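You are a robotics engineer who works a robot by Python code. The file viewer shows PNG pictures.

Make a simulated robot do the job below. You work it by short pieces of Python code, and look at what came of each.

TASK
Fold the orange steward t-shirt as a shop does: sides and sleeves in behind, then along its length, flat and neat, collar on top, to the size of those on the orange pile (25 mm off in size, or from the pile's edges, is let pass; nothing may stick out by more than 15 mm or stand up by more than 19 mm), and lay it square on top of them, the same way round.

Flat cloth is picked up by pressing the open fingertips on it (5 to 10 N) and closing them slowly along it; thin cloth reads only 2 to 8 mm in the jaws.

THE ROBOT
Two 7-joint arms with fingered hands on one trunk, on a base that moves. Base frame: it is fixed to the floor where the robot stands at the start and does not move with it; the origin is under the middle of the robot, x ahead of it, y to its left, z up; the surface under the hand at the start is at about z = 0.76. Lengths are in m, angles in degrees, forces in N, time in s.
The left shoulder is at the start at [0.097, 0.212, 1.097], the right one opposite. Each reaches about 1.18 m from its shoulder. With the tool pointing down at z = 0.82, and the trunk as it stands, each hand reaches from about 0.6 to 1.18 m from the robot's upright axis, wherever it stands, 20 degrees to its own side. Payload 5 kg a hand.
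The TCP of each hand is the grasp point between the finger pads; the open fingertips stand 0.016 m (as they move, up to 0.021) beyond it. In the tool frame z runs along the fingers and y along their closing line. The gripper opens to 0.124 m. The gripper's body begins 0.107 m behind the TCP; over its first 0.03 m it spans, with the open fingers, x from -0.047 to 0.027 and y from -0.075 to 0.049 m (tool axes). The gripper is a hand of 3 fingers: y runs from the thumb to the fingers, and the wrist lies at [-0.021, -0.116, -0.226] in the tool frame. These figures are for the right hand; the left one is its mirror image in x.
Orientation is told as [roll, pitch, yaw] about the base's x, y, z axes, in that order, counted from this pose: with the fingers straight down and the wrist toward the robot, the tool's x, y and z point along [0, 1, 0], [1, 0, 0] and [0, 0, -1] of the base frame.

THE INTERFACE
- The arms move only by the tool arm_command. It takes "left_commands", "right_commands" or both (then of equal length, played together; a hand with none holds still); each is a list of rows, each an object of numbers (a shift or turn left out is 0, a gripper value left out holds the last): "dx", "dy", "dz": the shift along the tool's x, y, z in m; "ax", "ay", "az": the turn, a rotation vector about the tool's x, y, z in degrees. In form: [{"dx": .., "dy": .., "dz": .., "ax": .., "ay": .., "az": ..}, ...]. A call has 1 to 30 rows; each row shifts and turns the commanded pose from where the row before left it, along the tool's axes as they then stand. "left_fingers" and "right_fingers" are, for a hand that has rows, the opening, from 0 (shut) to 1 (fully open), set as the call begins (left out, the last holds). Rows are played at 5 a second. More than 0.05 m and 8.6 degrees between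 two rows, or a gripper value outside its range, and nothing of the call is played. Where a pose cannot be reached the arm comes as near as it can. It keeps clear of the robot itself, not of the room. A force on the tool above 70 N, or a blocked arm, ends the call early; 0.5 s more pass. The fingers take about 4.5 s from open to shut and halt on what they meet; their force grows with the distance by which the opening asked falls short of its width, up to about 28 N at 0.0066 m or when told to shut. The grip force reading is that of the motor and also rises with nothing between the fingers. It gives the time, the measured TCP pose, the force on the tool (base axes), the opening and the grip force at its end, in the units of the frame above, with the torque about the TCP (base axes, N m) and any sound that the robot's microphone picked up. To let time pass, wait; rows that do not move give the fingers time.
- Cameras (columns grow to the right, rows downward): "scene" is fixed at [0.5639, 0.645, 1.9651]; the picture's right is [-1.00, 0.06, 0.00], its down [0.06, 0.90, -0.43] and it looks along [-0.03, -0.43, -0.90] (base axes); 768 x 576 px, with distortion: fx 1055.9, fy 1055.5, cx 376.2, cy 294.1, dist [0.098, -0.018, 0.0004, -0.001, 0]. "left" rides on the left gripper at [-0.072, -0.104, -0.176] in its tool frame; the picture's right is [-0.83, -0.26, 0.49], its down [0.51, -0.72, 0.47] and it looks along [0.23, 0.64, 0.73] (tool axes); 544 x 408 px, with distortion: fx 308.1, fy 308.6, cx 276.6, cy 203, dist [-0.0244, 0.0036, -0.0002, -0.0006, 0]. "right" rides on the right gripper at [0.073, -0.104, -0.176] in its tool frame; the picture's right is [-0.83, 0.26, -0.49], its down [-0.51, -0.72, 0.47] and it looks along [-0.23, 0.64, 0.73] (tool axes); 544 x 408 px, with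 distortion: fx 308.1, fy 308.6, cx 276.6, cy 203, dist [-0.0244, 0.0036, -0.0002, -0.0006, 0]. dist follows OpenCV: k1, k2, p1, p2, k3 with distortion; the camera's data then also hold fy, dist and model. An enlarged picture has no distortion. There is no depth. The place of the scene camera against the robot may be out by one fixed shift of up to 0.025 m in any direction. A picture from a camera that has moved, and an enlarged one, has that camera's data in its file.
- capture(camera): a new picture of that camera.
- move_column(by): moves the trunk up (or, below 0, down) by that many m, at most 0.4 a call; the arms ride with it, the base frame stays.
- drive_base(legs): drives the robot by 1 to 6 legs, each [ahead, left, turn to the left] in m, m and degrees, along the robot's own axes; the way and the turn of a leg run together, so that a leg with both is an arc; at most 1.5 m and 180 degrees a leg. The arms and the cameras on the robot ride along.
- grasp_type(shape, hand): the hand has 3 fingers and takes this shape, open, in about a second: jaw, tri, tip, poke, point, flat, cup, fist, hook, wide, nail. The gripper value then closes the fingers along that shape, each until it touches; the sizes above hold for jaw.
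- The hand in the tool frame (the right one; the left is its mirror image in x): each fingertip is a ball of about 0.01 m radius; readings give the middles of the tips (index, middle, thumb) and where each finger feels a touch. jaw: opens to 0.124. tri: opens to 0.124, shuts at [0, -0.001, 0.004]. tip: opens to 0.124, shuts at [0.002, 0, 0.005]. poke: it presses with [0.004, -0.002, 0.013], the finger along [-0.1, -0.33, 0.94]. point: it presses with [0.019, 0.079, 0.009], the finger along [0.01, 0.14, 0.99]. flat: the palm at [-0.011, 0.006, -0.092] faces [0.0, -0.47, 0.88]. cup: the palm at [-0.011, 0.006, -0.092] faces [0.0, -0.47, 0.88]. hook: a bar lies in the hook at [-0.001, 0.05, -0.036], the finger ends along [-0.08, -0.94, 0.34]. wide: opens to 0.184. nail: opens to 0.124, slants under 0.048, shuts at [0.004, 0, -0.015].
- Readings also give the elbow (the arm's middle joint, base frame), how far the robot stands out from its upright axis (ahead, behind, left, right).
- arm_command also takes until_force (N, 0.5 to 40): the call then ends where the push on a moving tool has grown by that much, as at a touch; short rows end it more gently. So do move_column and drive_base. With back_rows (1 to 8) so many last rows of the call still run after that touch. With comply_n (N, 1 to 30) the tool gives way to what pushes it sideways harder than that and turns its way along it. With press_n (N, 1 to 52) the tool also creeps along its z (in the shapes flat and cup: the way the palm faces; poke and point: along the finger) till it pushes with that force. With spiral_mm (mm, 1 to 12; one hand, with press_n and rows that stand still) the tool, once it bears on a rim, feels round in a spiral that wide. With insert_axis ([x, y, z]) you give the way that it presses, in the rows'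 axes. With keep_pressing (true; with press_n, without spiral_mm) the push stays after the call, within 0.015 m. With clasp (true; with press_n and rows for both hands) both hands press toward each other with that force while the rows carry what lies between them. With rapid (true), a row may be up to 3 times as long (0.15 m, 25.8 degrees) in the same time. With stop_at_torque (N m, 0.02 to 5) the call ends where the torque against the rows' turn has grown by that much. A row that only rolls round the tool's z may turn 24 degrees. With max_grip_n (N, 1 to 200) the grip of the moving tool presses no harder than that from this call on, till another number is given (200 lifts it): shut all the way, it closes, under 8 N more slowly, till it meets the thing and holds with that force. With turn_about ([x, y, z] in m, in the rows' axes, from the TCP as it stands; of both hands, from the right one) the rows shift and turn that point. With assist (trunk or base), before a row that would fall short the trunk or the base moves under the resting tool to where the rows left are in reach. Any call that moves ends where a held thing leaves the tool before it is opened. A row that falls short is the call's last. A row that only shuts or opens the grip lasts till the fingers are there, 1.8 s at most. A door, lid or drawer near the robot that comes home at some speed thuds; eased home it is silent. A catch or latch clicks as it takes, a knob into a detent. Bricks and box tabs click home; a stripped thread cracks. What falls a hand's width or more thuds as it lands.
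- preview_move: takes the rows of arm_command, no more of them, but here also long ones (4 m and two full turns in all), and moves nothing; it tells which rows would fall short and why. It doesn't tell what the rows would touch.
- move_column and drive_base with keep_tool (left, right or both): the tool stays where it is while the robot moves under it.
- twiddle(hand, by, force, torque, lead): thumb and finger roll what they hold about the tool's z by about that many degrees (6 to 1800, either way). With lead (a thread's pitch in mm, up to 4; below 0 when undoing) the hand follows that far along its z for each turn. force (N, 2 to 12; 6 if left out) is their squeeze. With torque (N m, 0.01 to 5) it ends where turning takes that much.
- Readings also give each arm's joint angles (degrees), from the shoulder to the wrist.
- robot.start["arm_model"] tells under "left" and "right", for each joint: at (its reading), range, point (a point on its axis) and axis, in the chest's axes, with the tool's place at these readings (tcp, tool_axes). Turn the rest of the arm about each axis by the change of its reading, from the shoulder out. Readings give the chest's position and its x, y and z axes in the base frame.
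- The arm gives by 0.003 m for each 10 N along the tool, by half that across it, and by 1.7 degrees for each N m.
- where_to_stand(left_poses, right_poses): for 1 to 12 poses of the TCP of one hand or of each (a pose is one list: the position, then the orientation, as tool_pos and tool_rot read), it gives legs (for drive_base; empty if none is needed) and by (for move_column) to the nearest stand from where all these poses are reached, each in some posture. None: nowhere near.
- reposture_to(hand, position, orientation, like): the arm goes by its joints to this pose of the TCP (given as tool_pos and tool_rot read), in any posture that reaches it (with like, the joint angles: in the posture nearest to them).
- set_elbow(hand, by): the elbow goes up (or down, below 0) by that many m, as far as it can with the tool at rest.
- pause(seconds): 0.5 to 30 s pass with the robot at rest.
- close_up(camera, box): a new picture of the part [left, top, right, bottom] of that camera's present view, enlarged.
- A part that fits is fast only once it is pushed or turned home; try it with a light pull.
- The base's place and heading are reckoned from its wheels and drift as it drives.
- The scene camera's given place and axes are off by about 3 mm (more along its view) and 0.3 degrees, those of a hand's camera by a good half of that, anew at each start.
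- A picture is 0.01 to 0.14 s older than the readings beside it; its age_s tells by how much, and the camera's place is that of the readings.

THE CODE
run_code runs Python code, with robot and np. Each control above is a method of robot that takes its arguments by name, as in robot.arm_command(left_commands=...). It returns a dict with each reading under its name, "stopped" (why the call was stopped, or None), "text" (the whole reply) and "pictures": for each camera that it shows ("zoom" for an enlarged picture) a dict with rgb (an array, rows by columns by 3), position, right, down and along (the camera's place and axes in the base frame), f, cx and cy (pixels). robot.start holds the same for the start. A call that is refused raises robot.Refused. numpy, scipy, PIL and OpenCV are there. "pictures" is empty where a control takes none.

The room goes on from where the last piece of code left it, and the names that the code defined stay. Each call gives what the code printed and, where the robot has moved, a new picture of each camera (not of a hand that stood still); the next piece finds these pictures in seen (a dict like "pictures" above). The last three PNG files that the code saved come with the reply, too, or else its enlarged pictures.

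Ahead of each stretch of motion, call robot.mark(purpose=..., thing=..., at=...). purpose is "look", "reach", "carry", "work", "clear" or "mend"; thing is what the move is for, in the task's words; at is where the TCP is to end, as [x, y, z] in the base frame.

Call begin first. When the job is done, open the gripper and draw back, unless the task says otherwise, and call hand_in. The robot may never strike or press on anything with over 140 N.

Request:
begin()

```text
The code runs in /workdir/runs/start0.
time_s: 0.0
left_tool_pos: [0.5282, 0.581, 0.9997]
left_tool_rot: [0.2, -0.3, 0.2]
left_contact_force: [0.0, 0.0, 0.0]
left_ft_torque: [0.0, 0.0, 0.0]
left_gripper_width: 0.1236
left_grip_force: 0.1
left_shape: jaw
left_fingertips: [[-0.0092, 0.0708, 0.0043], [0.0156, 0.0715, 0.0052], [0.0, -0.0719, 0.0018]]
left_joint angles: [25.5, 65.9, 48.5, 121.0, 75.2, -97.0, 12.1]
left_elbow: [0.09, 0.6588, 0.924]
right_tool_pos: [0.5993, -0.0281, 0.972]
right_tool_rot: [0.2, 0.1, 0.2]
right_contact_force: [0.0, 0.0, 0.0]
right_ft_torque: [0.0, 0.0, 0.0]
right_gripper_width: 0.1238
right_grip_force: 0.1
right_shape: jaw
right_fingertips: [[0.0088, 0.071, 0.0036], [-0.0162, 0.0722, 0.0056], [0.0002, -0.0717, 0.0017]]
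right_joint angles: [132.3, 39.8, -81.6, 133.4, 65.3, -97.0, 90.3]
right_elbow: [0.484, -0.491, 1.1469]
trunk travel left (down, up): [-0.286, 0.278]
robot x, y, heading: [0.0004, 0.0008, -0.1]
stands out: [0.7, 0.3, 0.74, 0.57]
chest position: [0.0806, -0.0001, 1.1083]
chest axes: [[0.8126, -0.0001, -0.5828], [0.0001, 1.0, 0.0], [0.5828, 0.0, 0.8126]]
at 0 s; pictures: scene, right, left
```

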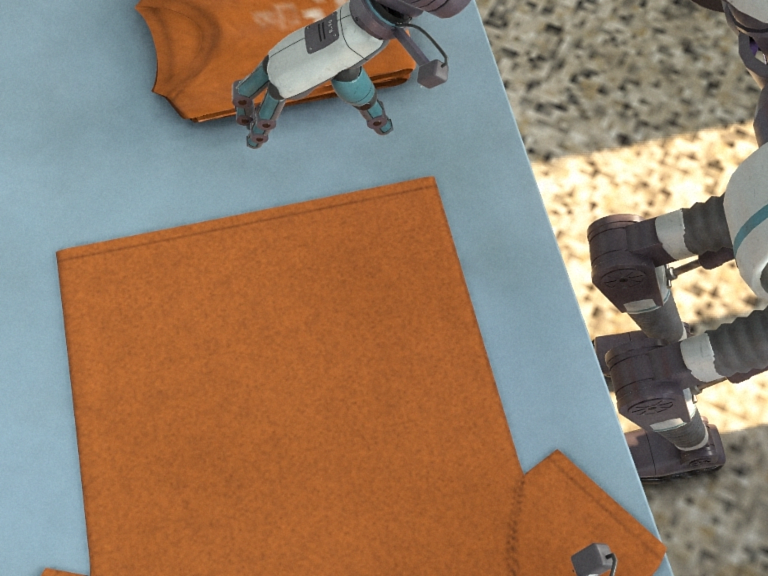

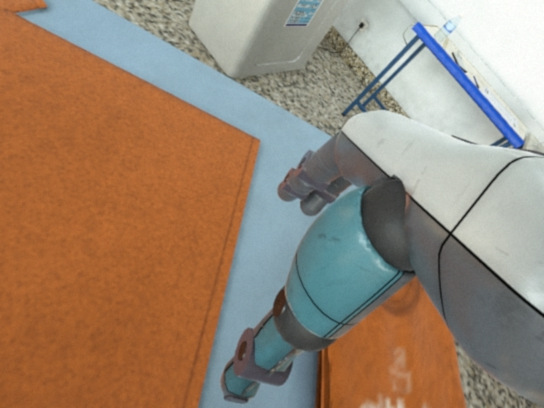

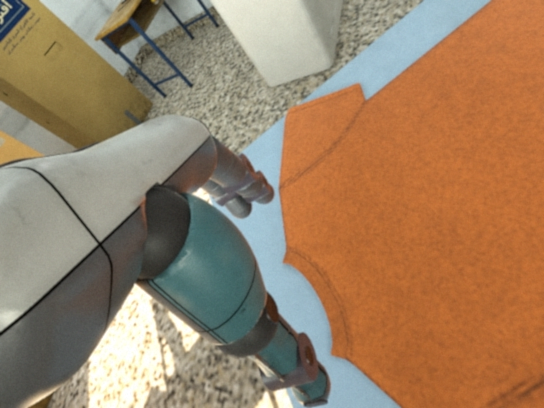

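```python
import cv2, json
from PIL import Image
S=robot.start
print(S.keys())
for c,p in S['pictures'].items():
    print(c,{k:(v if k!='rgb' else v.shape) for k,v in p.items()})
print(S['arm_model'])
print(S['text'])
```

```text
dict_keys(['stopped', 'text', 'time_s', 'left_tool_pos', 'left_tool_rot', 'left_contact_force', 'left_ft_torque', 'left_gripper_width', 'left_grip_force', 'left_shape', 'left_fingertips', 'left_joint angles', 'left_elbow', 'right_tool_pos', 'right_tool_rot', 'right_contact_force', 'right_ft_torque', 'right_gripper_width', 'right_grip_force', 'right_shape', 'right_fingertips', 'right_joint angles', 'right_elbow', 'trunk travel left (down, up)', 'robot x, y, heading', 'stands out', 'chest position', 'chest axes', 'pictures', 'arm_model'])
scene {'position': array([0.5639, 0.645 , 1.9651]), 'right': array([-0.9979,  0.0649,  0.    ]), 'down': array([ 0.0587,  0.9028, -0.4261]), 'along': array([-0.0277, -0.4252, -0.9047]), 'f': 1055.9, 'cx': 376.2, 'cy': 294.1, 'fy': 1055.5, 'dist': array([ 0.098 , -0.018 ,  0.0004, -0.001 ,  0.    ]), 'model': 'radial', 'age_s': 0.076, 'rgb': (576, 768, 3)}
right {'position': array([0.4951, 0.0429, 1.149 ]), 'right': array([ 0.265 , -0.8309,  0.4893]), 'down': array([-0.7204, -0.5078, -0.4723]), 'along': array([ 0.6409, -0.2273, -0.7332]), 'f': 308.1, 'cx': 276.6, 'cy': 203.0, 'fy': 308.6, 'dist': array([-0.0244,  0.0036, -0.0002, -0.0006,  0.    ]), 'model': 'radial', 'age_s': 0.041, 'rgb': (408, 544, 3)}
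left {'position': array([0.423 , 0.5078, 1.1752]), 'right': array([-0.2558, -0.8298, -0.4959]), 'down': array([-0.7213,  0.5054, -0.4736]), 'along': array([ 0.6437,  0.2365, -0.7279]), 'f': 308.1, 'cx': 276.6, 'cy': 203.0, 'fy': 308.6, 'dist': array([-0.0244,  0.0036, -0.0002, -0.0006,  0.    ]), 'model': 'radial', 'age_s': 0.026, 'rgb': (408, 544, 3)}
{'left': {'at': [25.5, 65.91, 48.53, 120.99, 75.19, -96.97, 12.13], 'range': [[-66.0, 170.0], [-23.0, 147.0], [-147.0, 147.0], [2.0, 144.0], [-164.0, 164.0], [-115.0, 115.0], [-172.0, 172.0]], 'point': [[0.02, 0.1279, 0.0], [0.02, 0.2117, 0.0], [0.0452, 0.3428, -0.0529], [0.115, 0.6595, -0.1438], [0.1499, 0.6638, -0.0023], [0.2008, 0.6014, 0.287], [0.2534, 0.6016, 0.2708]], 'axis': [[0.0, -1.0, 0.0], [0.9026, 0.0, 0.4306], [-0.1757, -0.9129, 0.3683], [0.9366, -0.2703, -0.2231], [-0.1695, 0.2079, -0.9634], [-0.0571, -0.9779, -0.201], [-0.9561, -0.0044, 0.2931]], 'slides': [False, False, False, False, False, False, False], 'tcp': [0.427, 0.5811, 0.1724], 'tool_axes': [[-0.0046, 1.0, 0.0], [0.8095, 0.0037, 0.5871], [0.5871, 0.0028, -0.8095]]}, 'right': {'at': [132.26, 39.8, -81.58, 133.43, 65.28, -97.01, 90.29], 'range': [[-66.0, 170.0], [-23.0, 147.0], [-147.0, 147.0], [2.0, 144.0], [-164.0, 164.0], [-115.0, 115.0], [-172.0, 172.0]], 'point': [[0.02, -0.128, 0.0], [0.02, -0.2117, 0.0], [0.1016, -0.3036, 0.0741], [0.3053, -0.4907, 0.2663], [0.312, -0.3485, 0.2976], [0.2754, -0.0506, 0.3075], [0.3279, -0.0503, 0.291]], 'axis': [[0.0, -1.0, 0.0], [0.6725, 0.0, -0.7401], [0.5686, -0.6402, 0.5166], [-0.7346, -0.1125, 0.6691], [-0.122, 0.992, 0.0328], [0.2991, 0.0053, 0.9542], [0.9542, 0.0043, -0.2991]], 'slides': [False, False, False, False, False, False, False], 'tcp': [0.5007, -0.0282, 0.1915], 'tool_axes': [[-0.0042, 1.0, 0.001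], [0.8131, 0.0028, 0.5821], [0.5821, 0.0032, -0.8131]]}}
time_s: 0.0
left_tool_pos: [0.5282, 0.581, 0.9997]
left_tool_rot: [0.2, -0.3, 0.2]
left_contact_force: [0.0, 0.0, 0.0]
left_ft_torque: [0.0, 0.0, 0.0]
left_gripper_width: 0.1236
left_grip_force: 0.1
left_shape: jaw
left_fingertips: [[-0.0092, 0.0708, 0.0043], [0.0156, 0.0715, 0.0052], [0.0, -0.0719, 0.0018]]
left_joint angles: [25.5, 65.9, 48.5, 121.0, 75.2, -97.0, 12.1]
left_elbow: [0.09, 0.6588, 0.924]
right_tool_pos: [0.5993, -0.0281, 0.972]
right_tool_rot: [0.2, 0.1, 0.2]
right_contact_force: [0.0, 0.0, 0.0]
right_ft_torque: [0.0, 0.0, 0.0]
right_gripper_width: 0.1238
right_grip_force: 0.1
right_shape: jaw
right_fingertips: [[0.0088, 0.071, 0.0036], [-0.0162, 0.0722, 0.0056], [0.0002, -0.0717, 0.0017]]
right_joint angles: [132.3, 39.8, -81.6, 133.4, 65.3, -97.0, 90.3]
right_elbow: [0.484, -0.491, 1.1469]
trunk travel left (down, up): [-0.286, 0.278]
robot x, y, heading: [0.0004, 0.0008, -0.1]
stands out: [0.7, 0.3, 0.74, 0.57]
chest position: [0.0806, -0.0001, 1.1083]
chest axes: [[0.8126, -0.0001, -0.5828], [0.0001, 1.0, 0.0], [0.5828, 0.0, 0.8126]]
at 0 s; pictures: none, as the robot has not moved
```

```python
from scipy.spatial.transform import Rotation as Rot
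def camK(p):
    K=np.array([[p['f'],0,p['cx']],[0,p.get('fy',p['f']),p['cy']],[0,0,1.]])
    d=np.array(p.get('dist',np.zeros(5)) if p.get('dist',None) is not None else np.zeros(5),float)
    R=np.array([p['right'],p['down'],p['along']],float)
    return K,d,R,np.array(p['position'],float)
def proj(p,P):
    K,d,R,c=camK(p)
    P=np.asarray(P,float); q=(P-c)@R.T
    z=q[...,2]; x=q[...,0]/z; y=q[...,1]/z
    r2=x*x+y*y
    k=1+d[0]*r2+d[1]*r2**2+d[4]*r2**3
    xd=x*k+2*d[2]*x*y+d[3]*(r2+2*x*x); yd=y*k+d[2]*(r2+2*y*y)+2*d[3]*x*y
    u=K[0,0]*xd+K[0,2]; v=K[1,1]*yd+K[1,2]
    bad=(z<=0.01)|(r2>2.5)
    u=np.where(bad,-1e4,u); v=np.where(bad,-1e4,v)
    return np.stack([u,v],-1)
def ray(p,uv):
    K,d,R,c=camK(p)
    n=cv2.undistortPoints(np.array(uv,float).reshape(-1,1,2),K,d).reshape(-1,2)
    r=np.c_[n,np.ones(len(n))]@R
    return c,r/np.linalg.norm(r,axis=1,keepdims=True)
def back(p,uv,z=0.76):
    c,r=ray(p,uv)
    t=(z-c[2])/r[:,2]
    return c+r*t[:,None]
def topmap(p,xr=(0.25,1.25),yr=(-0.55,0.95),res=0.0015,z=0.76,grid=0.1):
    # x up, y to left
    xs=np.arange(xr[1],xr[0],-res); ys=np.arange(yr[1],yr[0],-res)
    X,Y=np.meshgrid(xs,ys,indexing='ij')
    uv=proj(p,np.stack([X,Y,np.full_like(X,z)],-1)).astype(np.float32)
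    im=cv2.remap(np.ascontiguousarray(p['rgb']),uv[...,0],uv[...,1],cv2.INTER_LINEAR)
    if grid:
        ov=im.copy()
        for x in np.arange(np.ceil(xr[0]/grid)*grid,xr[1],grid):
            r=int(round((xr[1]-x)/res)); cv2.line(ov,(0,r),(im.shape[1],r),(255,255,255),1); cv2.putText(im,'%.2f'%x,(2,r-2),0,0.4,(255,255,0),1);cv2.putText(ov,'%.2f'%x,(2,r-2),0,0.4,(255,255,0),1)
        for y in np.arange(np.ceil(yr[0]/grid)*grid,yr[1],grid):
            c=int(round((yr[1]-y)/res)); cv2.line(ov,(c,0),(c,im.shape[0]),(255,255,255),1); cv2.putText(im,'%.2f'%y,(c+2,12),0,0.4,(255,255,0),1);cv2.putText(ov,'%.2f'%y,(c+2,12),0,0.4,(255,255,0),1)
        im=cv2.addWeighted(im,0.7,ov,0.3,0)
    return im
def save(im,n): Image.fromarray(im).save(n)
P0=S['pictures']
for c in P0: save(topmap(P0[c]),'top_%s.png'%c)
```

```text
at 0 s; pictures: top_scene.png, top_right.png, top_left.png
```

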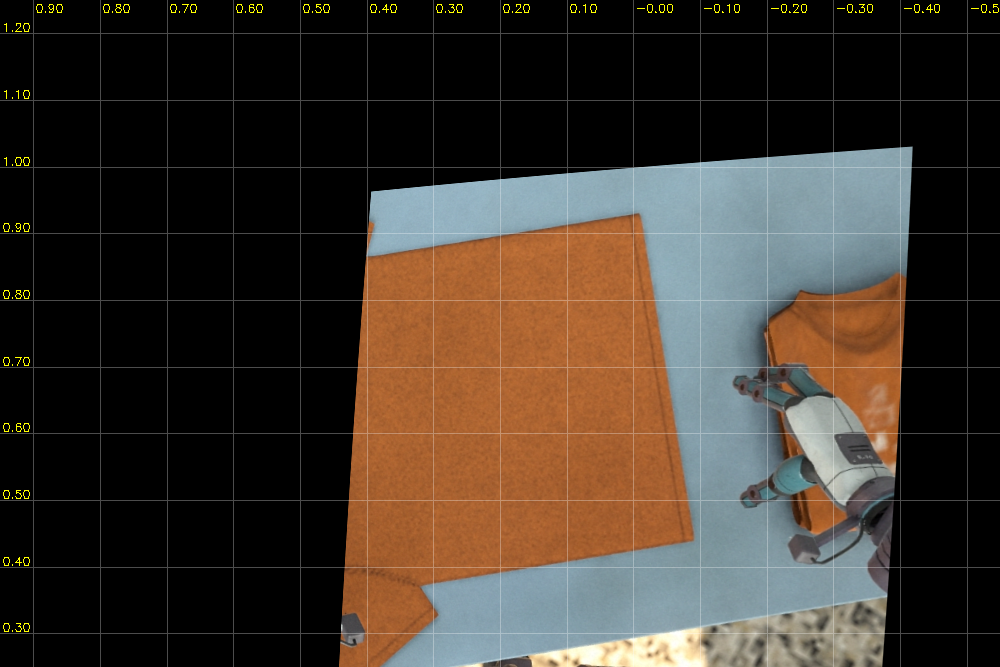

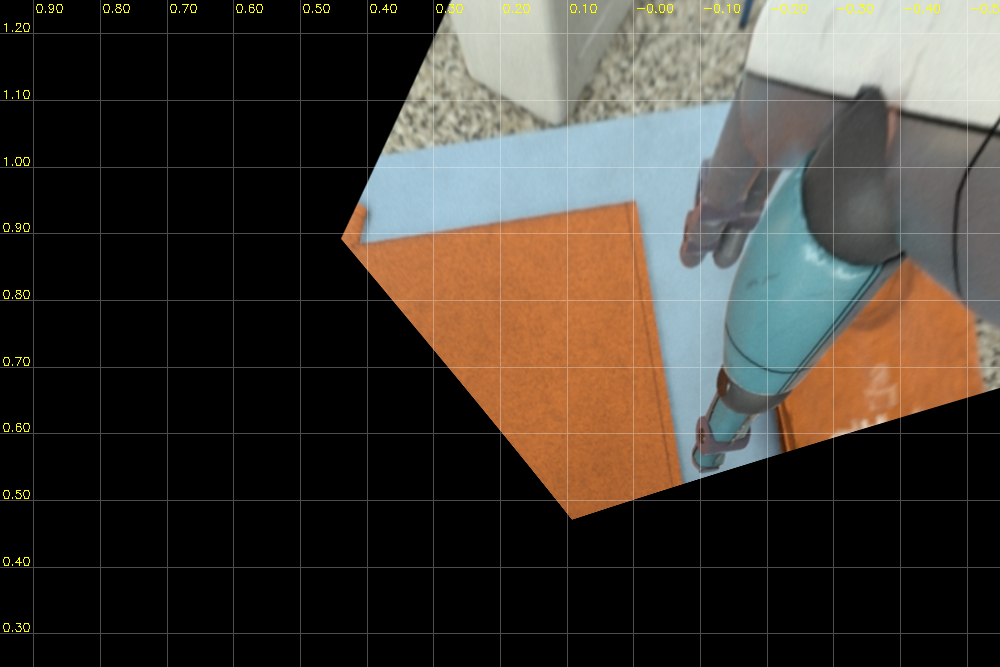

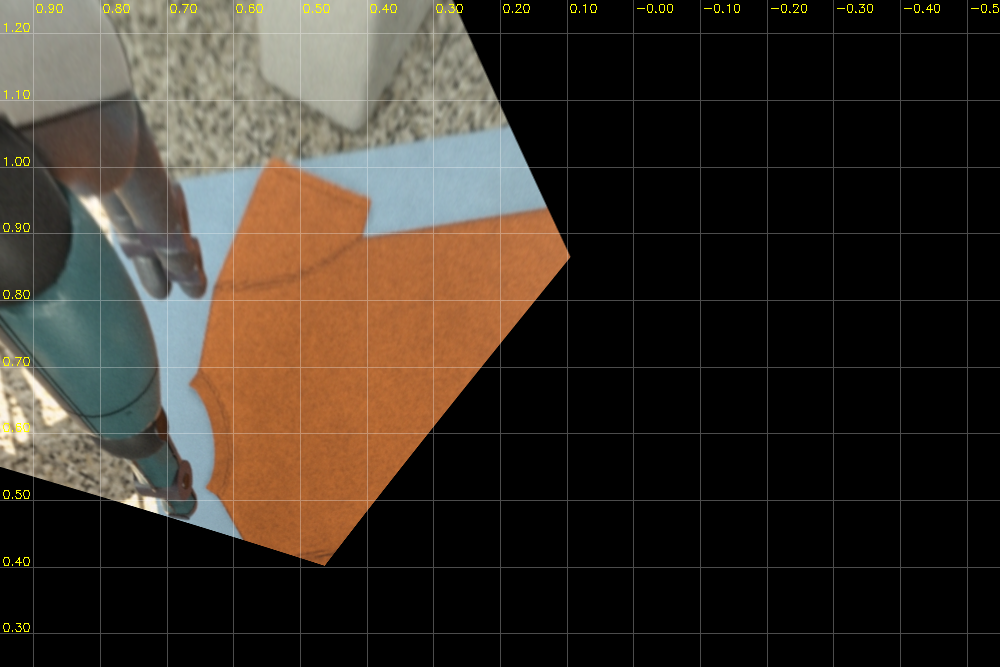

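```python
z1=robot.close_up(camera='scene',box=[120,0,440,160])['pictures']['zoom']
z2=robot.close_up(camera='right',box=[290,240,514,408])['pictures']['zoom']
z3=robot.close_up(camera='scene',box=[120,30,280,150])['pictures']['zoom']
save(z1['rgb'],'z1.png');save(z2['rgb'],'z2.png');save(z3['rgb'],'z3.png')
print({k:(v if k!='rgb' else v.shape) for k,v in z1.items()})
```

```text
{'position': array([0.5639, 0.645 , 1.9651]), 'right': array([-0.9979,  0.0649,  0.    ]), 'down': array([ 0.0587,  0.9028, -0.4261]), 'along': array([-0.0277, -0.4252, -0.9047]), 'f': 2550.5, 'cx': 613.9, 'cy': 710.6, 'age_s': 0.076, 'rgb': (576, 768, 3)}
at 0 s; pictures: z1.png, z2.png, z3.png
```

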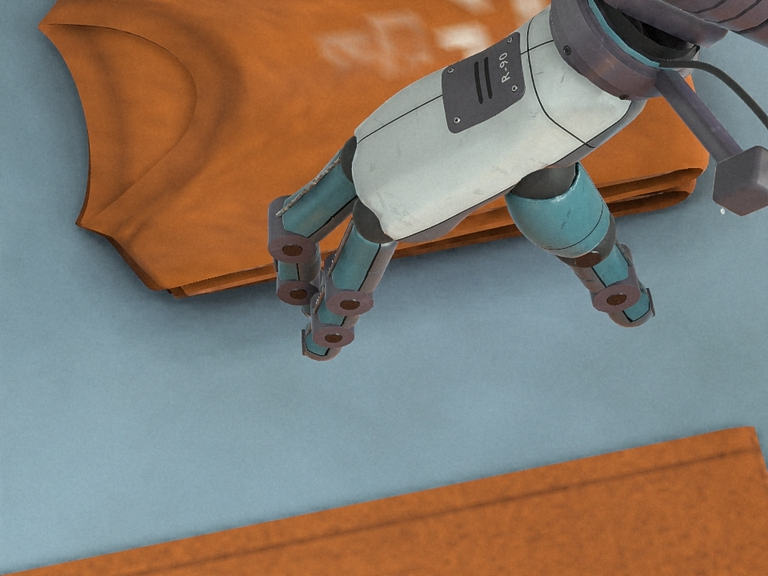

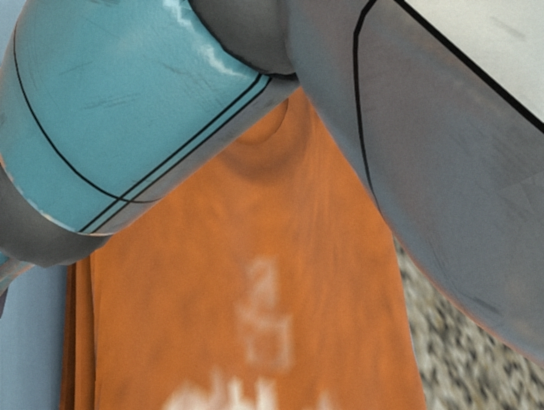

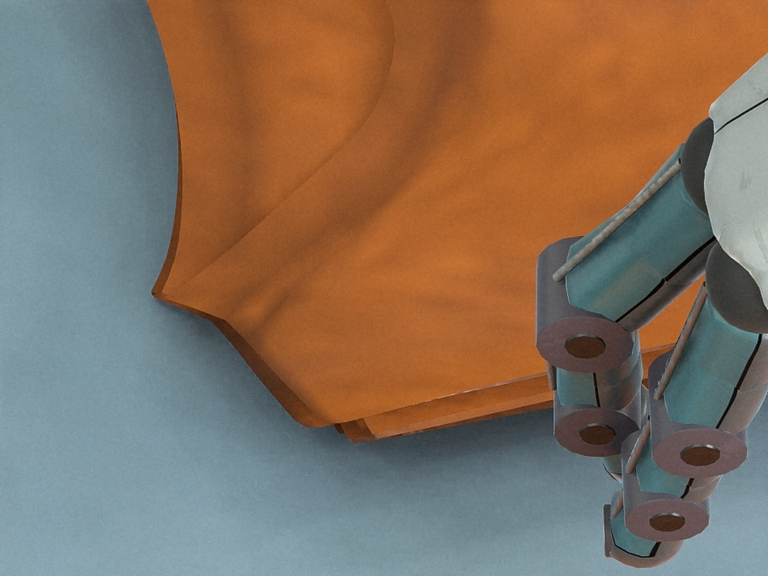

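```python
def omask(rgb):
    f=rgb.astype(np.float32)
    return (f[...,0]-f[...,2])/(f[...,0]+f[...,2]+1)
def outline(p,thr=0.2,eps=1.5,z=0.76,minA=500):
    m=omask(cv2.GaussianBlur(p['rgb'],(3,3),0))
    up=cv2.resize(m,None,fx=4,fy=4,interpolation=cv2.INTER_CUBIC)
    b=(up>thr).astype(np.uint8)
    b=cv2.morphologyEx(b,cv2.MORPH_OPEN,np.ones((7,7),np.uint8))
    cs,_=cv2.findContours(b,cv2.RETR_EXTERNAL,cv2.CHAIN_APPROX_NONE)
    out=[]
    for c in cs:
        if cv2.contourArea(c)<minA*16: continue
        a=(cv2.approxPolyDP(c,eps*4,True).reshape(-1,2)+0.5)/4-0.5
        out.append((a,back(p,a,z),(c.reshape(-1,2)+0.5)/4-0.5))
    return out
np.set_printoptions(precision=4,suppress=True,linewidth=150)
for c in P0:
    print(c)
    for a,w,_ in outline(P0[c],minA=3000):
        if len(a)<45: print(np.c_[a,w[:,:2]])
        else: print('big',len(a)); print(np.c_[a,w[:,:2]][:45])
```

```text
scene
[[666.875  547.375    0.222    0.4131]
 [558.875  450.625    0.3261   0.2953]
 [555.125  450.125    0.3304   0.2944]
 [525.375  473.125    0.3687   0.3197]
 [522.875  472.875    0.3716   0.3192]
 [432.625  176.375    0.4409  -0.0893]
 [ 68.625  247.625    0.9145  -0.0124]
 [ 56.125  252.625    0.9297  -0.0061]
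 [ 82.875  490.375    0.8791   0.3054]
 [ 89.875  575.375    0.8655   0.4016]
 [576.625  575.375    0.3271   0.4379]
 [571.875  556.125    0.3292   0.4168]
 [594.125  542.875    0.3021   0.4037]
 [606.375  544.375    0.2887   0.4061]
 [614.625  555.375    0.2815   0.4187]
 [616.875  561.375    0.2801   0.4253]
 [614.125  575.375    0.2858   0.4402]
 [651.875  575.375    0.2443   0.4424]]
[[152.125   90.625    0.8143  -0.2502]
 [164.625   96.875    0.7972  -0.2389]
 [181.875  117.125    0.7735  -0.2043]
 [194.875  121.625    0.7559  -0.196 ]
 [233.375  115.375    0.7038  -0.2031]
 [235.125  109.125    0.7013  -0.2131]
 [231.875   98.375    0.7056  -0.2311]
 [232.625   83.375    0.7042  -0.2561]
 [250.625   73.375    0.6792  -0.2715]
 [265.625   57.625    0.6577  -0.2971]
 [268.875   50.375    0.6529  -0.3093]
 [281.875   38.875    0.6341  -0.3282]
 [295.375   30.125    0.6145  -0.3424]
 [313.625   22.875    0.5881  -0.3536]
 [314.625   18.125    0.5863  -0.3619]
 [305.625   15.125    0.5989  -0.368 ]
 [307.375   11.125    0.5962  -0.375 ]
 [317.875    9.875    0.5811  -0.3763]
 [323.375   16.875    0.5738  -0.3634]
 [326.125   16.875    0.5699  -0.3631]
 [333.875   11.625    0.5583  -0.3718]
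 [338.875    3.375    0.5504  -0.3861]
 [336.375   -0.375    0.5537  -0.3931]
 [139.375   -0.375    0.835   -0.4089]
 [135.125    8.625    0.8407  -0.393 ]
 [148.125   26.375    0.8218  -0.3606]
 [156.125   54.375    0.8099  -0.3113]
 [156.125   73.375    0.8094  -0.2789]]
right
[[415.625  276.375    0.8622  -0.4101]
 [319.125  350.625    0.6393  -0.2131]
 [314.875  407.375    0.5706  -0.2217]
 [362.375  407.375    0.5943  -0.2994]
 [369.125  404.125    0.6019  -0.3111]
 [384.875  407.375    0.6069  -0.3411]
 [386.875  399.375    0.6184  -0.3444]
 [390.875  407.375    0.6104  -0.3528]
 [396.625  407.375    0.6139  -0.3643]
 [398.875  400.375    0.6246  -0.3687]
 [402.875  407.375    0.6177  -0.3771]
 [466.125  407.375    0.6625  -0.5271]
 [452.875  335.375    0.7812  -0.5095]]
[[ -0.375   -0.375    0.8925   0.439 ]
 [ -0.375  407.375    0.4711   0.0928]
 [197.625  407.375    0.5247  -0.0736]
 [258.625  140.375    0.946   -0.0013]
 [ 18.375   15.875    0.8845   0.4043]
 [ 16.625   11.875    0.8898   0.4111]
 [ 44.625    6.875    0.9335   0.4013]
 [ 42.875   -0.375    0.9459   0.4138]]
left
[[543.375   -0.375    0.8652   0.0953]
 [490.625   -0.375    0.9396   0.1301]
 [366.875   99.625    0.8943   0.4043]
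 [363.875   97.625    0.9038   0.406 ]
 [359.625   84.875    0.9431   0.3961]
 [356.125   83.625    0.9526   0.3995]
 [301.875  103.875    0.999    0.5115]
 [293.625  105.125    1.0126   0.5283]
 [287.125  110.375    1.0101   0.5464]
 [279.375  180.125    0.8368   0.6219]
 [286.125  243.125    0.7026   0.6505]
 [283.375  261.125    0.6747   0.665 ]
 [303.125  274.375    0.6373   0.6408]
 [319.125  297.125    0.5939   0.6296]
 [330.125  325.125    0.5522   0.6289]
 [331.625  353.875    0.5189   0.6406]
 [345.625  358.375    0.5075   0.6252]
 [352.625  363.125    0.4995   0.619 ]
 [400.625  407.375    0.4411   0.5866]
 [543.375  407.375    0.4022   0.4638]]
[[ 23.125   -0.375  -68.7612 -30.0309]
 [ 29.125    5.875   45.0703  20.3084]
 [ 29.375   10.625   27.0974  12.589 ]
 [ -0.375   41.875   26.7028  15.6682]
 [ -0.125   99.875    4.5468   3.5314]
 [ 76.125  147.875    1.6571   1.4125]
 [101.625  140.375    1.5436   1.2345]
 [134.375  124.875    1.4646   1.0506]
 [134.875  122.625    1.4775   1.0489]
 [124.375  113.625    1.6102   1.115 ]
 [125.625  109.875    1.6331   1.1101]
 [139.875  119.625    1.4707   1.0235]
 [143.875  119.375    1.4508   1.003 ]
 [151.625  103.125    1.5213   0.9665]
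 [132.625   84.625    1.8137   1.0835]
 [129.625   79.125    1.8989   1.1086]
 [119.125   74.125    2.0674   1.1954]
 [ 38.125   -0.375   31.931   13.571 ]]
at 0 s; pictures: none, as the robot has not moved
```

```python
R0=np.array([[0,1,0],[1,0,0],[0,0,-1.]]).T
def Rof(rpy): return Rot.from_euler('xyz',rpy,degrees=True).as_matrix()@R0
def rpyof(R): return Rot.from_matrix(R@R0.T).as_euler('xyz',degrees=True)
def tips(r,h): return np.array(r[h+'_tool_pos'])+np.array(r[h+'_fingertips'])@Rof(r[h+'_tool_rot']).T
T=tips(S,'right'); print(T)
za=robot.close_up(camera='scene',box=[200,60,328,156])['pictures']['zoom']
zb=robot.close_up(camera='scene',box=[335,45,463,141])['pictures']['zoom']
for z,n in((za,'z1.png'),(zb,'z2.png')):
    im=z['rgb'].copy()
    pts=np.r_[T,[P0['right']['position']]]
    uv=proj(z,pts); print(uv)
    for q,P in zip(uv,pts):
        d=(P-z['position'])@z['along']
        cv2.circle(im,tuple(int(a) for a in q),int(0.01*z['f']/d),(255,255,0),1)
    save(im,n)
    print(z['f'])
print(proj(P0['scene'],P0['left']['position']))
```

```text
[[ 0.6703 -0.019   0.9683]
 [ 0.6715 -0.044   0.9662]
 [ 0.5276 -0.0281  0.9704]]
[[ 252.4604  496.9702]
 [ 245.3914  391.336 ]
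 [1016.5066  407.6869]
 [1245.4519  128.1052]]
6364.0
[[-554.9928  587.0814]
 [-562.0439  481.7161]
 [ 207.1084  498.0254]
 [ 435.4709  219.1554]]
6347.8
[556.766  574.4935]
at 0 s; pictures: z1.png, z2.png
```

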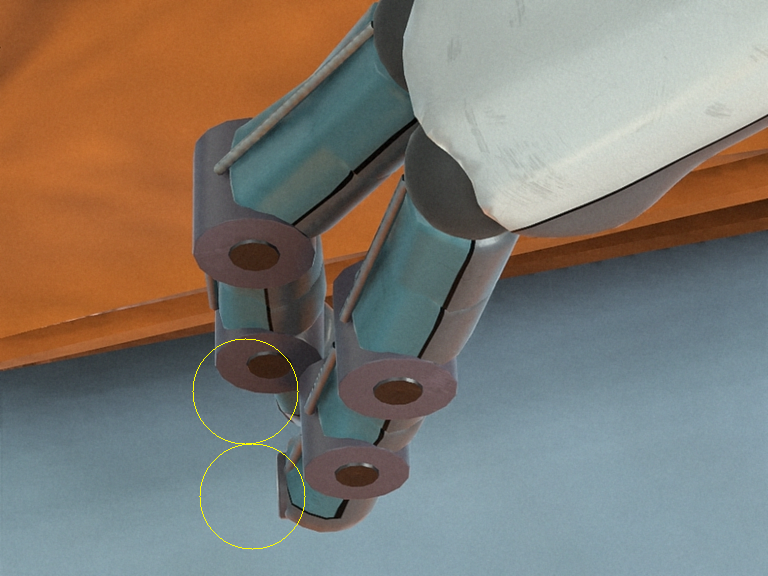

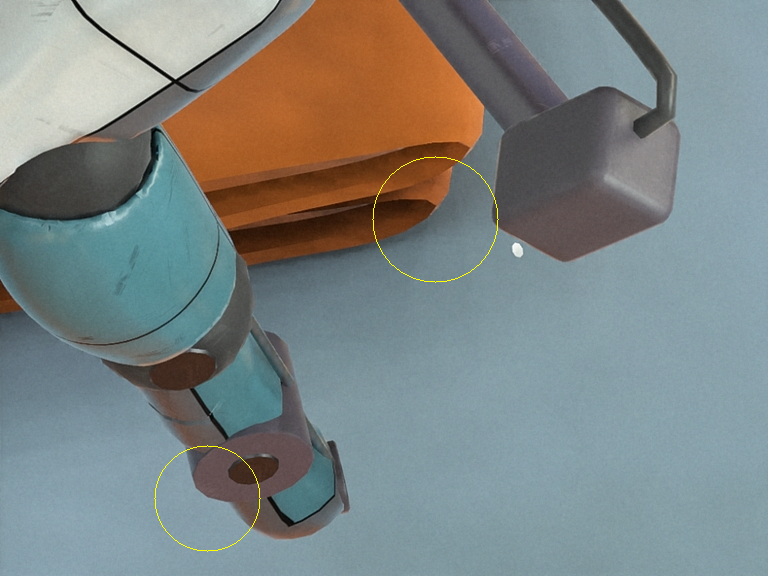

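```python
SH=np.array([0.017,0.003,0.0])
def fix(p,cam=None):
    q=dict(p)
    if np.linalg.norm(np.array(p['position'])-P0['scene']['position'])<1e-3: q['position']=np.array(p['position'])+SH
    return q
TH=9.3
ev=np.array([np.cos(np.radians(TH)),np.sin(np.radians(TH)),0]); eu=np.array([-ev[1],ev[0],0])
O=np.array([0.6853,-0.0477,0])+SH
ZT=0.76
def W(u,v,z=ZT): return O+u*eu+v*ev+np.array([0,0,z])
def UV(P):
    P=np.atleast_2d(P)-O; return np.c_[P@eu,P@ev]
def uvmap(p,ur=(-0.55,0.85),vr=(-0.45,0.45),res=0.0014,z=None,grid=0.1,marks=()):
    z=ZT if z is None else z
    p=fix(p)
    vs=np.arange(vr[1],vr[0],-res); us=np.arange(ur[1],ur[0],-res)
    V,U=np.meshgrid(vs,us,indexing='ij')
    Pw=O+U[...,None]*eu+V[...,None]*ev+np.array([0,0,z])
    uv=proj(p,Pw).astype(np.float32)
    im=cv2.remap(np.ascontiguousarray(p['rgb']),uv[...,0],uv[...,1],cv2.INTER_CUBIC)
    if grid:
        ov=im.copy()
        for x in np.arange(np.ceil(vr[0]/grid)*grid,vr[1],grid):
            r=int(round((vr[1]-x)/res)); cv2.line(ov,(0,r),(im.shape[1],r),(255,255,255),1)
            for a in(im,ov): cv2.putText(a,'%.2f'%x,(2,r-2),0,0.4,(255,255,0),1)
        for y in np.arange(np.ceil(ur[0]/grid)*grid,ur[1],grid):
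            c=int(round((ur[1]-y)/res)); cv2.line(ov,(c,0),(c,im.shape[0]),(255,255,255),1)
            for a in(im,ov): cv2.putText(a,'%.2f'%y,(c+2,12),0,0.4,(255,255,0),1)
        im=cv2.addWeighted(im,0.7,ov,0.3,0)
    for (u,v) in marks: cv2.circle(im,(int(round((ur[1]-u)/res)),int(round((vr[1]-v)/res))),4,(0,255,0),1)
    return im
for c in P0:
    o=outline(fix(P0[c]),minA=3000)
    for a,w,_ in o:
        if np.abs(w).max()<3: print(c,np.round(UV(w),3).tolist())
def pose(u,v,z,rpy): return list(W(u,v,z))+list(rpy)
d=[0,0,TH]
Lp=[pose(0.515,0.34,0.775,d),pose(0.515,0.135,0.95,d),pose(0.515,-0.07,0.79,d),pose(0.515,-0.34,0.775,d),pose(0.515,-0.135,0.95,d),pose(0.515,0.07,0.79,d)]
Rp=[pose(0.03,0.21,0.775,d),pose(0.03,0.135,0.85,d),pose(0.03,0.06,0.79,d),pose(0.03,-0.21,0.775,d),pose(0.03,-0.135,0.85,d),pose(0.03,-0.06,0.79,d)]
for sl in (slice(0,3),slice(3,6),slice(0,6)):
    print(robot.where_to_stand(left_poses=Lp[sl],right_poses=Rp[sl])['text'])
```

```text
scene [[0.53, -0.383], [0.397, -0.299], [0.395, -0.295], [0.414, -0.253], [0.413, -0.25], [-0.002, -0.248], [-0.002, 0.232], [0.002, 0.248], [0.317, 0.248], [0.414, 0.25], [0.537, -0.275], [0.516, -0.276], [0.507, -0.305], [0.512, -0.318], [0.525, -0.323], [0.532, -0.323], [0.546, -0.315], [0.555, -0.356]]
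scene [[-0.221, 0.095], [-0.207, 0.08], [-0.169, 0.062], [-0.158, 0.046], [-0.156, -0.007], [-0.166, -0.011], [-0.184, -0.01], [-0.209, -0.015], [-0.22, -0.042], [-0.242, -0.068], [-0.253, -0.074], [-0.269, -0.096], [-0.279, -0.117], [-0.286, -0.145], [-0.294, -0.148], [-0.302, -0.137], [-0.309, -0.141], [-0.307, -0.156], [-0.294, -0.161], [-0.293, -0.165], [-0.299, -0.178], [-0.312, -0.188], [-0.32, -0.186], [-0.381, 0.089], [-0.366, 0.098], [-0.331, 0.084], [-0.28, 0.08], [-0.248, 0.085]]
right [[-0.386, 0.099], [-0.156, -0.089], [-0.153, -0.159], [-0.234, -0.148], [-0.247, -0.142], [-0.277, -0.142], [-0.282, -0.131], [-0.289, -0.14], [-0.301, -0.139], [-0.307, -0.129], [-0.314, -0.137], [-0.47, -0.117], [-0.471, 0.003]]
right [[0.447, 0.266], [0.173, -0.206], [0.0, -0.18], [0.003, 0.247], [0.414, 0.252], [0.42, 0.259], [0.403, 0.3], [0.413, 0.315]]
left [[0.112, 0.183], [0.134, 0.262], [0.412, 0.262], [0.412, 0.272], [0.396, 0.309], [0.398, 0.319], [0.501, 0.383], [0.515, 0.399], [0.534, 0.399], [0.636, 0.24], [0.686, 0.113], [0.705, 0.087], [0.687, 0.047], [0.683, 0.002], [0.689, -0.039], [0.706, -0.07], [0.693, -0.084], [0.688, -0.093], [0.665, -0.156], [0.55, -0.214]]
legs: [[0.075, 0.0, 0.0]]
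by: 0.0
legs: []
by: 0.2
legs: [[0.075, -0.15, 0.0]]
by: 0.0
at 0 s; pictures: scene
```

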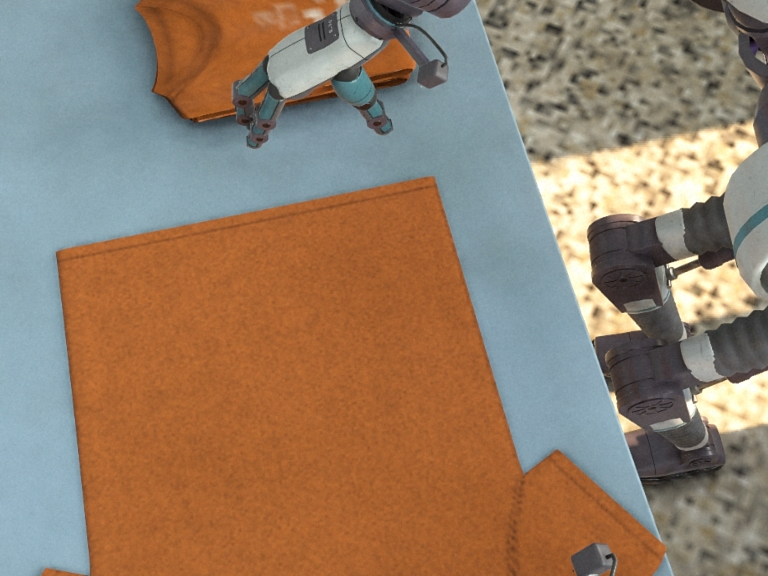

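```python
zs=robot.close_up(camera='scene',box=[120,0,440,160])['pictures']['zoom']
zr=robot.close_up(camera='right',box=[290,240,514,408])['pictures']['zoom']
kw=dict(ur=(-0.5,-0.08),vr=(-0.32,0.14),res=0.0008,z=0.795,grid=0.05)
save(np.concatenate([uvmap(zs,**kw),uvmap(zr,**kw)],1),'z1.png')
```

```text
at 0 s; pictures: z1.png
```

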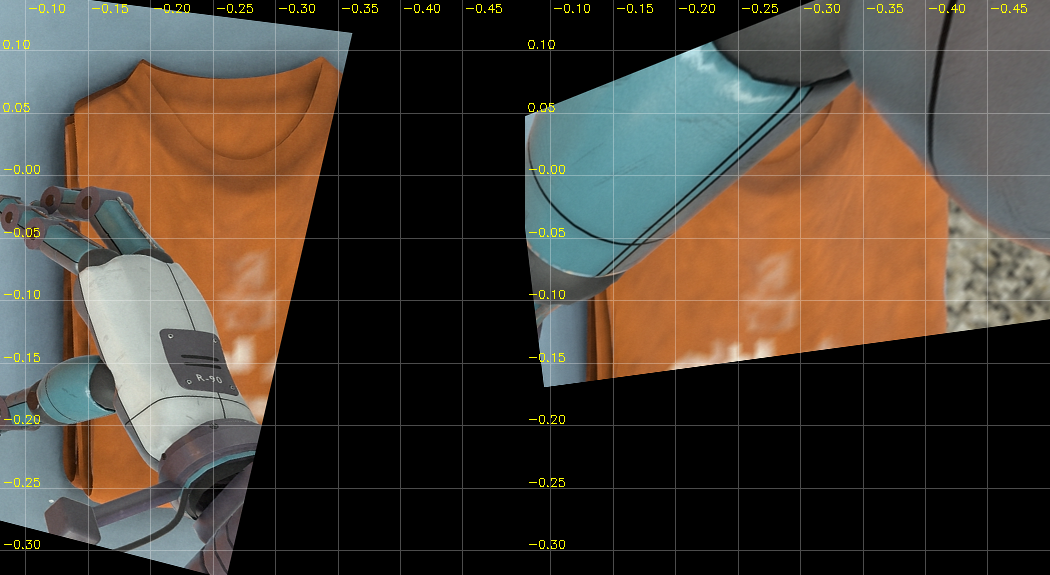

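```python
from scipy.spatial.transform import Slerp
from scipy.interpolate import PchipInterpolator, CubicSpline
last=S
def cur(h,r=None):
    r=last if r is None else r
    return np.array(r[h+'_tool_pos'],float),Rof(r[h+'_tool_rot'])
def torows(p,R,poses):
    rows=[]
    for q,Q in poses:
        d=R.T@(np.asarray(q)-p); a=Rot.from_matrix(R.T@Q).as_rotvec(degrees=True)
        rows.append(dict(dx=float(d[0]),dy=float(d[1]),dz=float(d[2]),ax=float(a[0]),ay=float(a[1]),az=float(a[2])))
        p,R=np.asarray(q,float),Q
    return rows
def prev(h,poses):
    p,R=cur(h)
    r=robot.preview_move(**{h+'_commands':torows(p,R,[(np.array(a[:3]),Rof(a[3:])) for a in poses])})
    return r['text']
for nm,h,ps in (('Lfar','left',Lp[:3]),('Rfar','right',Rp[:3]),('Lnear','left',Lp[3:]),('Rnear','right',Rp[3:])):
    print(nm,prev(h,ps))
```

```text
Lfar every row is in reach
left fingertips at the last pose, as now bent (base frame): [[0.622, 0.455, 0.786], [0.618, 0.48, 0.785], [0.479, 0.44, 0.788]]
Rfar every row is in reach
right fingertips at the last pose, as now bent (base frame): [[0.825, 0.015, 0.786], [0.83, -0.01, 0.785], [0.686, -0.017, 0.788]]
Lnear left hand would fall short: row 1, 2 (row 1: joint 4 at its end (1 is at the shoulder); short by 0.191 m and 5.0 degrees; another posture of the arm reaches the last pose; with assist the robot looks for a place from which the rows are in reach)
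left fingertips at the last pose, as now bent (base frame): [[0.76, 0.477, 0.786], [0.757, 0.502, 0.785], [0.617, 0.463, 0.788]]
Rnear right hand would fall short: row 1, 2 (row 1: joint 4 at its end (1 is at the shoulder); short by 0.091 m and 4.0 degrees; another posture of the arm reaches the last pose; with assist the robot looks for a place from which the rows are in reach)
right fingertips at the last pose, as now bent (base frame): [[0.707, -0.005, 0.786], [0.712, -0.029, 0.785], [0.567, -0.037, 0.788]]
at 0 s; pictures: scene
```

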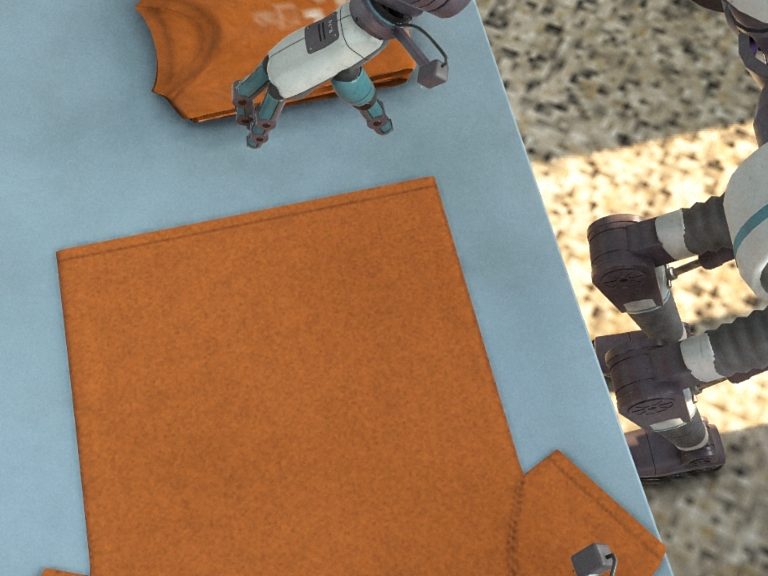

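```python
def mj(t): return t*t*(3-2*t)
def mkpath(p,R,wps):
    # wps: list of (pos,R); returns f(s), s in 0..1, chord-length spline
    Ps=np.array([p]+[w[0] for w in wps],float); Rs=Rot.from_matrix([R]+[w[1] for w in wps])
    d=np.linalg.norm(np.diff(Ps,axis=0),axis=1)+0.002*np.degrees((Rs[:-1].inv()*Rs[1:]).magnitude())+1e-6
    s=np.r_[0,np.cumsum(d)]/d.sum()
    fp=PchipInterpolator(s,Ps); fr=Slerp(s,Rs)
    return lambda t:(fp(min(max(t,0),1)),fr(min(max(t,0),1)).as_matrix())
def sample(fs,starts,vmax=0.035,wmax=6.5,nmin=2,ease=mj):
    for n in range(nmin,200):
        out={h:torows(*starts[h],[f(ease((i+1)/n)) for i in range(n)]) for h,f in fs.items()}
        if all(np.hypot(np.hypot(r['dx'],r['dy']),r['dz'])<=vmax and np.linalg.norm([r['ax'],r['ay'],r['az']])<=wmax for o in out.values() for r in o): return out
def show(r):
    for h in('left','right'):
        p=np.array(r[h+'_tool_pos']); print(h,'uv',UV(p)[0],'z',p[2],'rot',r[h+'_tool_rot'],'F',r[h+'_contact_force'],'w',r[h+'_gripper_width'],'g',r[h+'_grip_force'],'q',r[h+'_joint angles'])
    print('t',r['time_s'],'stopped',r['stopped'])
def play(rows,fl=None,fr=None,quiet=False,**kw):
    global last
    a={h+'_commands':v for h,v in rows.items()}
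    if fl is not None: a['left_fingers']=fl
    if fr is not None: a['right_fingers']=fr
    last=robot.arm_command(**a,**kw)
    if not quiet: show(last)
    return last
def plan(L=None,Rr=None,**kw):
    fs={};st={}
    for h,w in(('left',L),('right',Rr)):
        if w is not None: st[h]=cur(h); fs[h]=mkpath(*st[h],w)
    return sample(fs,st,**kw)
def pv(rows):
    t=robot.preview_move(**{h+'_commands':v for h,v in rows.items()})['text']
    print(len(list(rows.values())[0]),'rows:',' | '.join(l for l in t.split('\n') if 'fingertips' not in l)); return 'every row is in reach' in t
def Y(yaw,pitch=0,roll=0):
    # yaw relative to the table; pitch>0: fingers lean toward tool +y (wrist lower)
    return Rot.from_euler('z',TH+yaw,degrees=True).as_matrix()@Rof([roll,-pitch,0])
def dirv(yaw): return np.cos(np.radians(yaw))*ev+np.sin(np.radians(yaw))*eu
GAP=0.040; D=GAP+0.02
gL=W(0.53,0.383,0)-dirv(10)*(0.024+D/2)
gR=W(0.0,0.248,0)-dirv(-45)*(0.022+D/2)+dirv(45)*0.003
Z=np.array([0,0,1.])
rows=plan([(gL+Z*0.90-ev*0.08,Y(9)),(gL+Z*0.825,Y(10))],[(gR+Z*0.89-ev*0.06,Y(-38)),(gR+Z*0.825,Y(-45))])
print(UV(gL),UV(gR))
if pv(rows):
    robot.mark(purpose='reach',thing='far sleeve and far hem corner of the orange t-shirt',at=[float(a) for a in gL+Z*0.78])
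    r=play(rows,fl=GAP/0.124,fr=GAP/0.124)
    print(r['left_fingertips'],r['right_fingertips'])
```

```text
[[0.5206 0.3298]] [[0.0389 0.2134]]
20 rows: every row is in reach
left uv [0.5205 0.3299] z 0.8244 rot [0.1, 0.0, 19.5] F [0.1, 0.1, 0.2] w 0.0401 g 0.1 q [-27.8, 134.6, 33.6, 71.6, 91.2, -34.5, 49.9]
right uv [0.0382 0.213 ] z 0.8251 rot [-0.1, 0.1, -35.7] F [0.1, -0.2, 0.0] w 0.0401 g 0.0 q [122.4, 14.7, -90.9, 77.6, 50.8, -93.5, 98.2]
t 4.5 stopped None
[[-0.008, 0.0292, 0.0049], [0.0148, 0.0296, 0.0052], [-0.0003, -0.0311, 0.0043]] [[0.0081, 0.0294, 0.0051], [-0.0145, 0.0303, 0.005], [-0.0001, -0.031, 0.0043]]
at 4 s; pictures: scene, right, left
```

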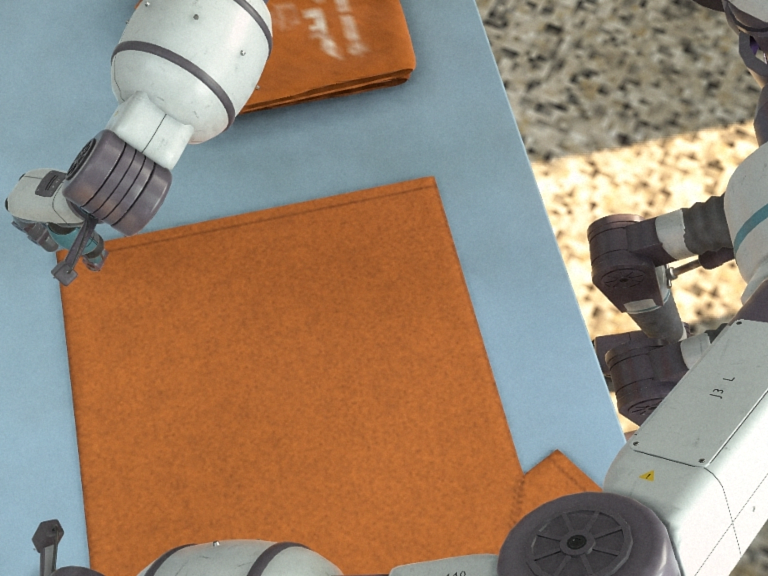

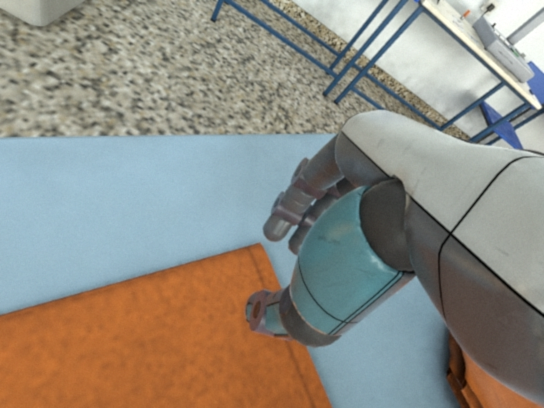

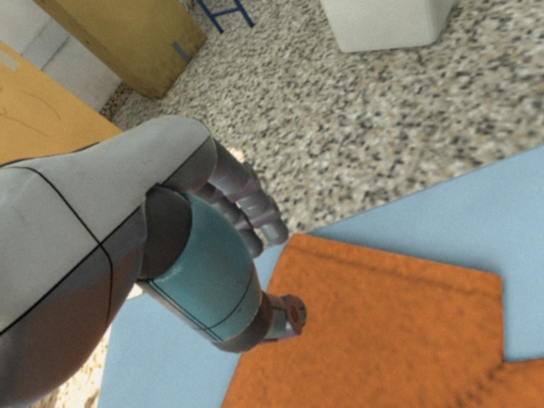

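```python
P1=seen
mk=lambda h:[tuple(a) for a in UV(tips(last,h))]
a=uvmap(seen['left'],ur=(0.35,0.70),vr=(0.15,0.45),res=0.0007,grid=0.05,marks=mk('left'))
b=uvmap(seen['right'],ur=(-0.1,0.25),vr=(0.15,0.45),res=0.0007,grid=0.05,marks=mk('right'))
save(np.concatenate([a,b],1),'z1.png')
zs2=robot.close_up(camera='scene',box=[230,0,450,165])['pictures']['zoom']
kw=dict(ur=(-0.5,-0.08),vr=(-0.32,0.14),res=0.0008,z=0.795,grid=0.05)
save(np.concatenate([uvmap(zs,**kw),uvmap(zs2,**kw)],1),'z2.png'); save(zs2['rgb'],'z3.png')
print(mk('left'),mk('right'))
```

```text
[(np.float64(0.5178417672821178), np.float64(0.36001000957574397)), (np.float64(0.5403527421857502), np.float64(0.3563660691678506)), (np.float64(0.5147408214330854), np.float64(0.2992996494341589))] [(np.float64(0.023123783585907307), np.float64(0.23947405995661095)), (np.float64(0.006506750857675219), np.float64(0.2241301616816351)), (np.float64(0.06003468368419522), np.float64(0.19096860092305346))]
at 4 s; pictures: z1.png, z2.png, z3.png
```

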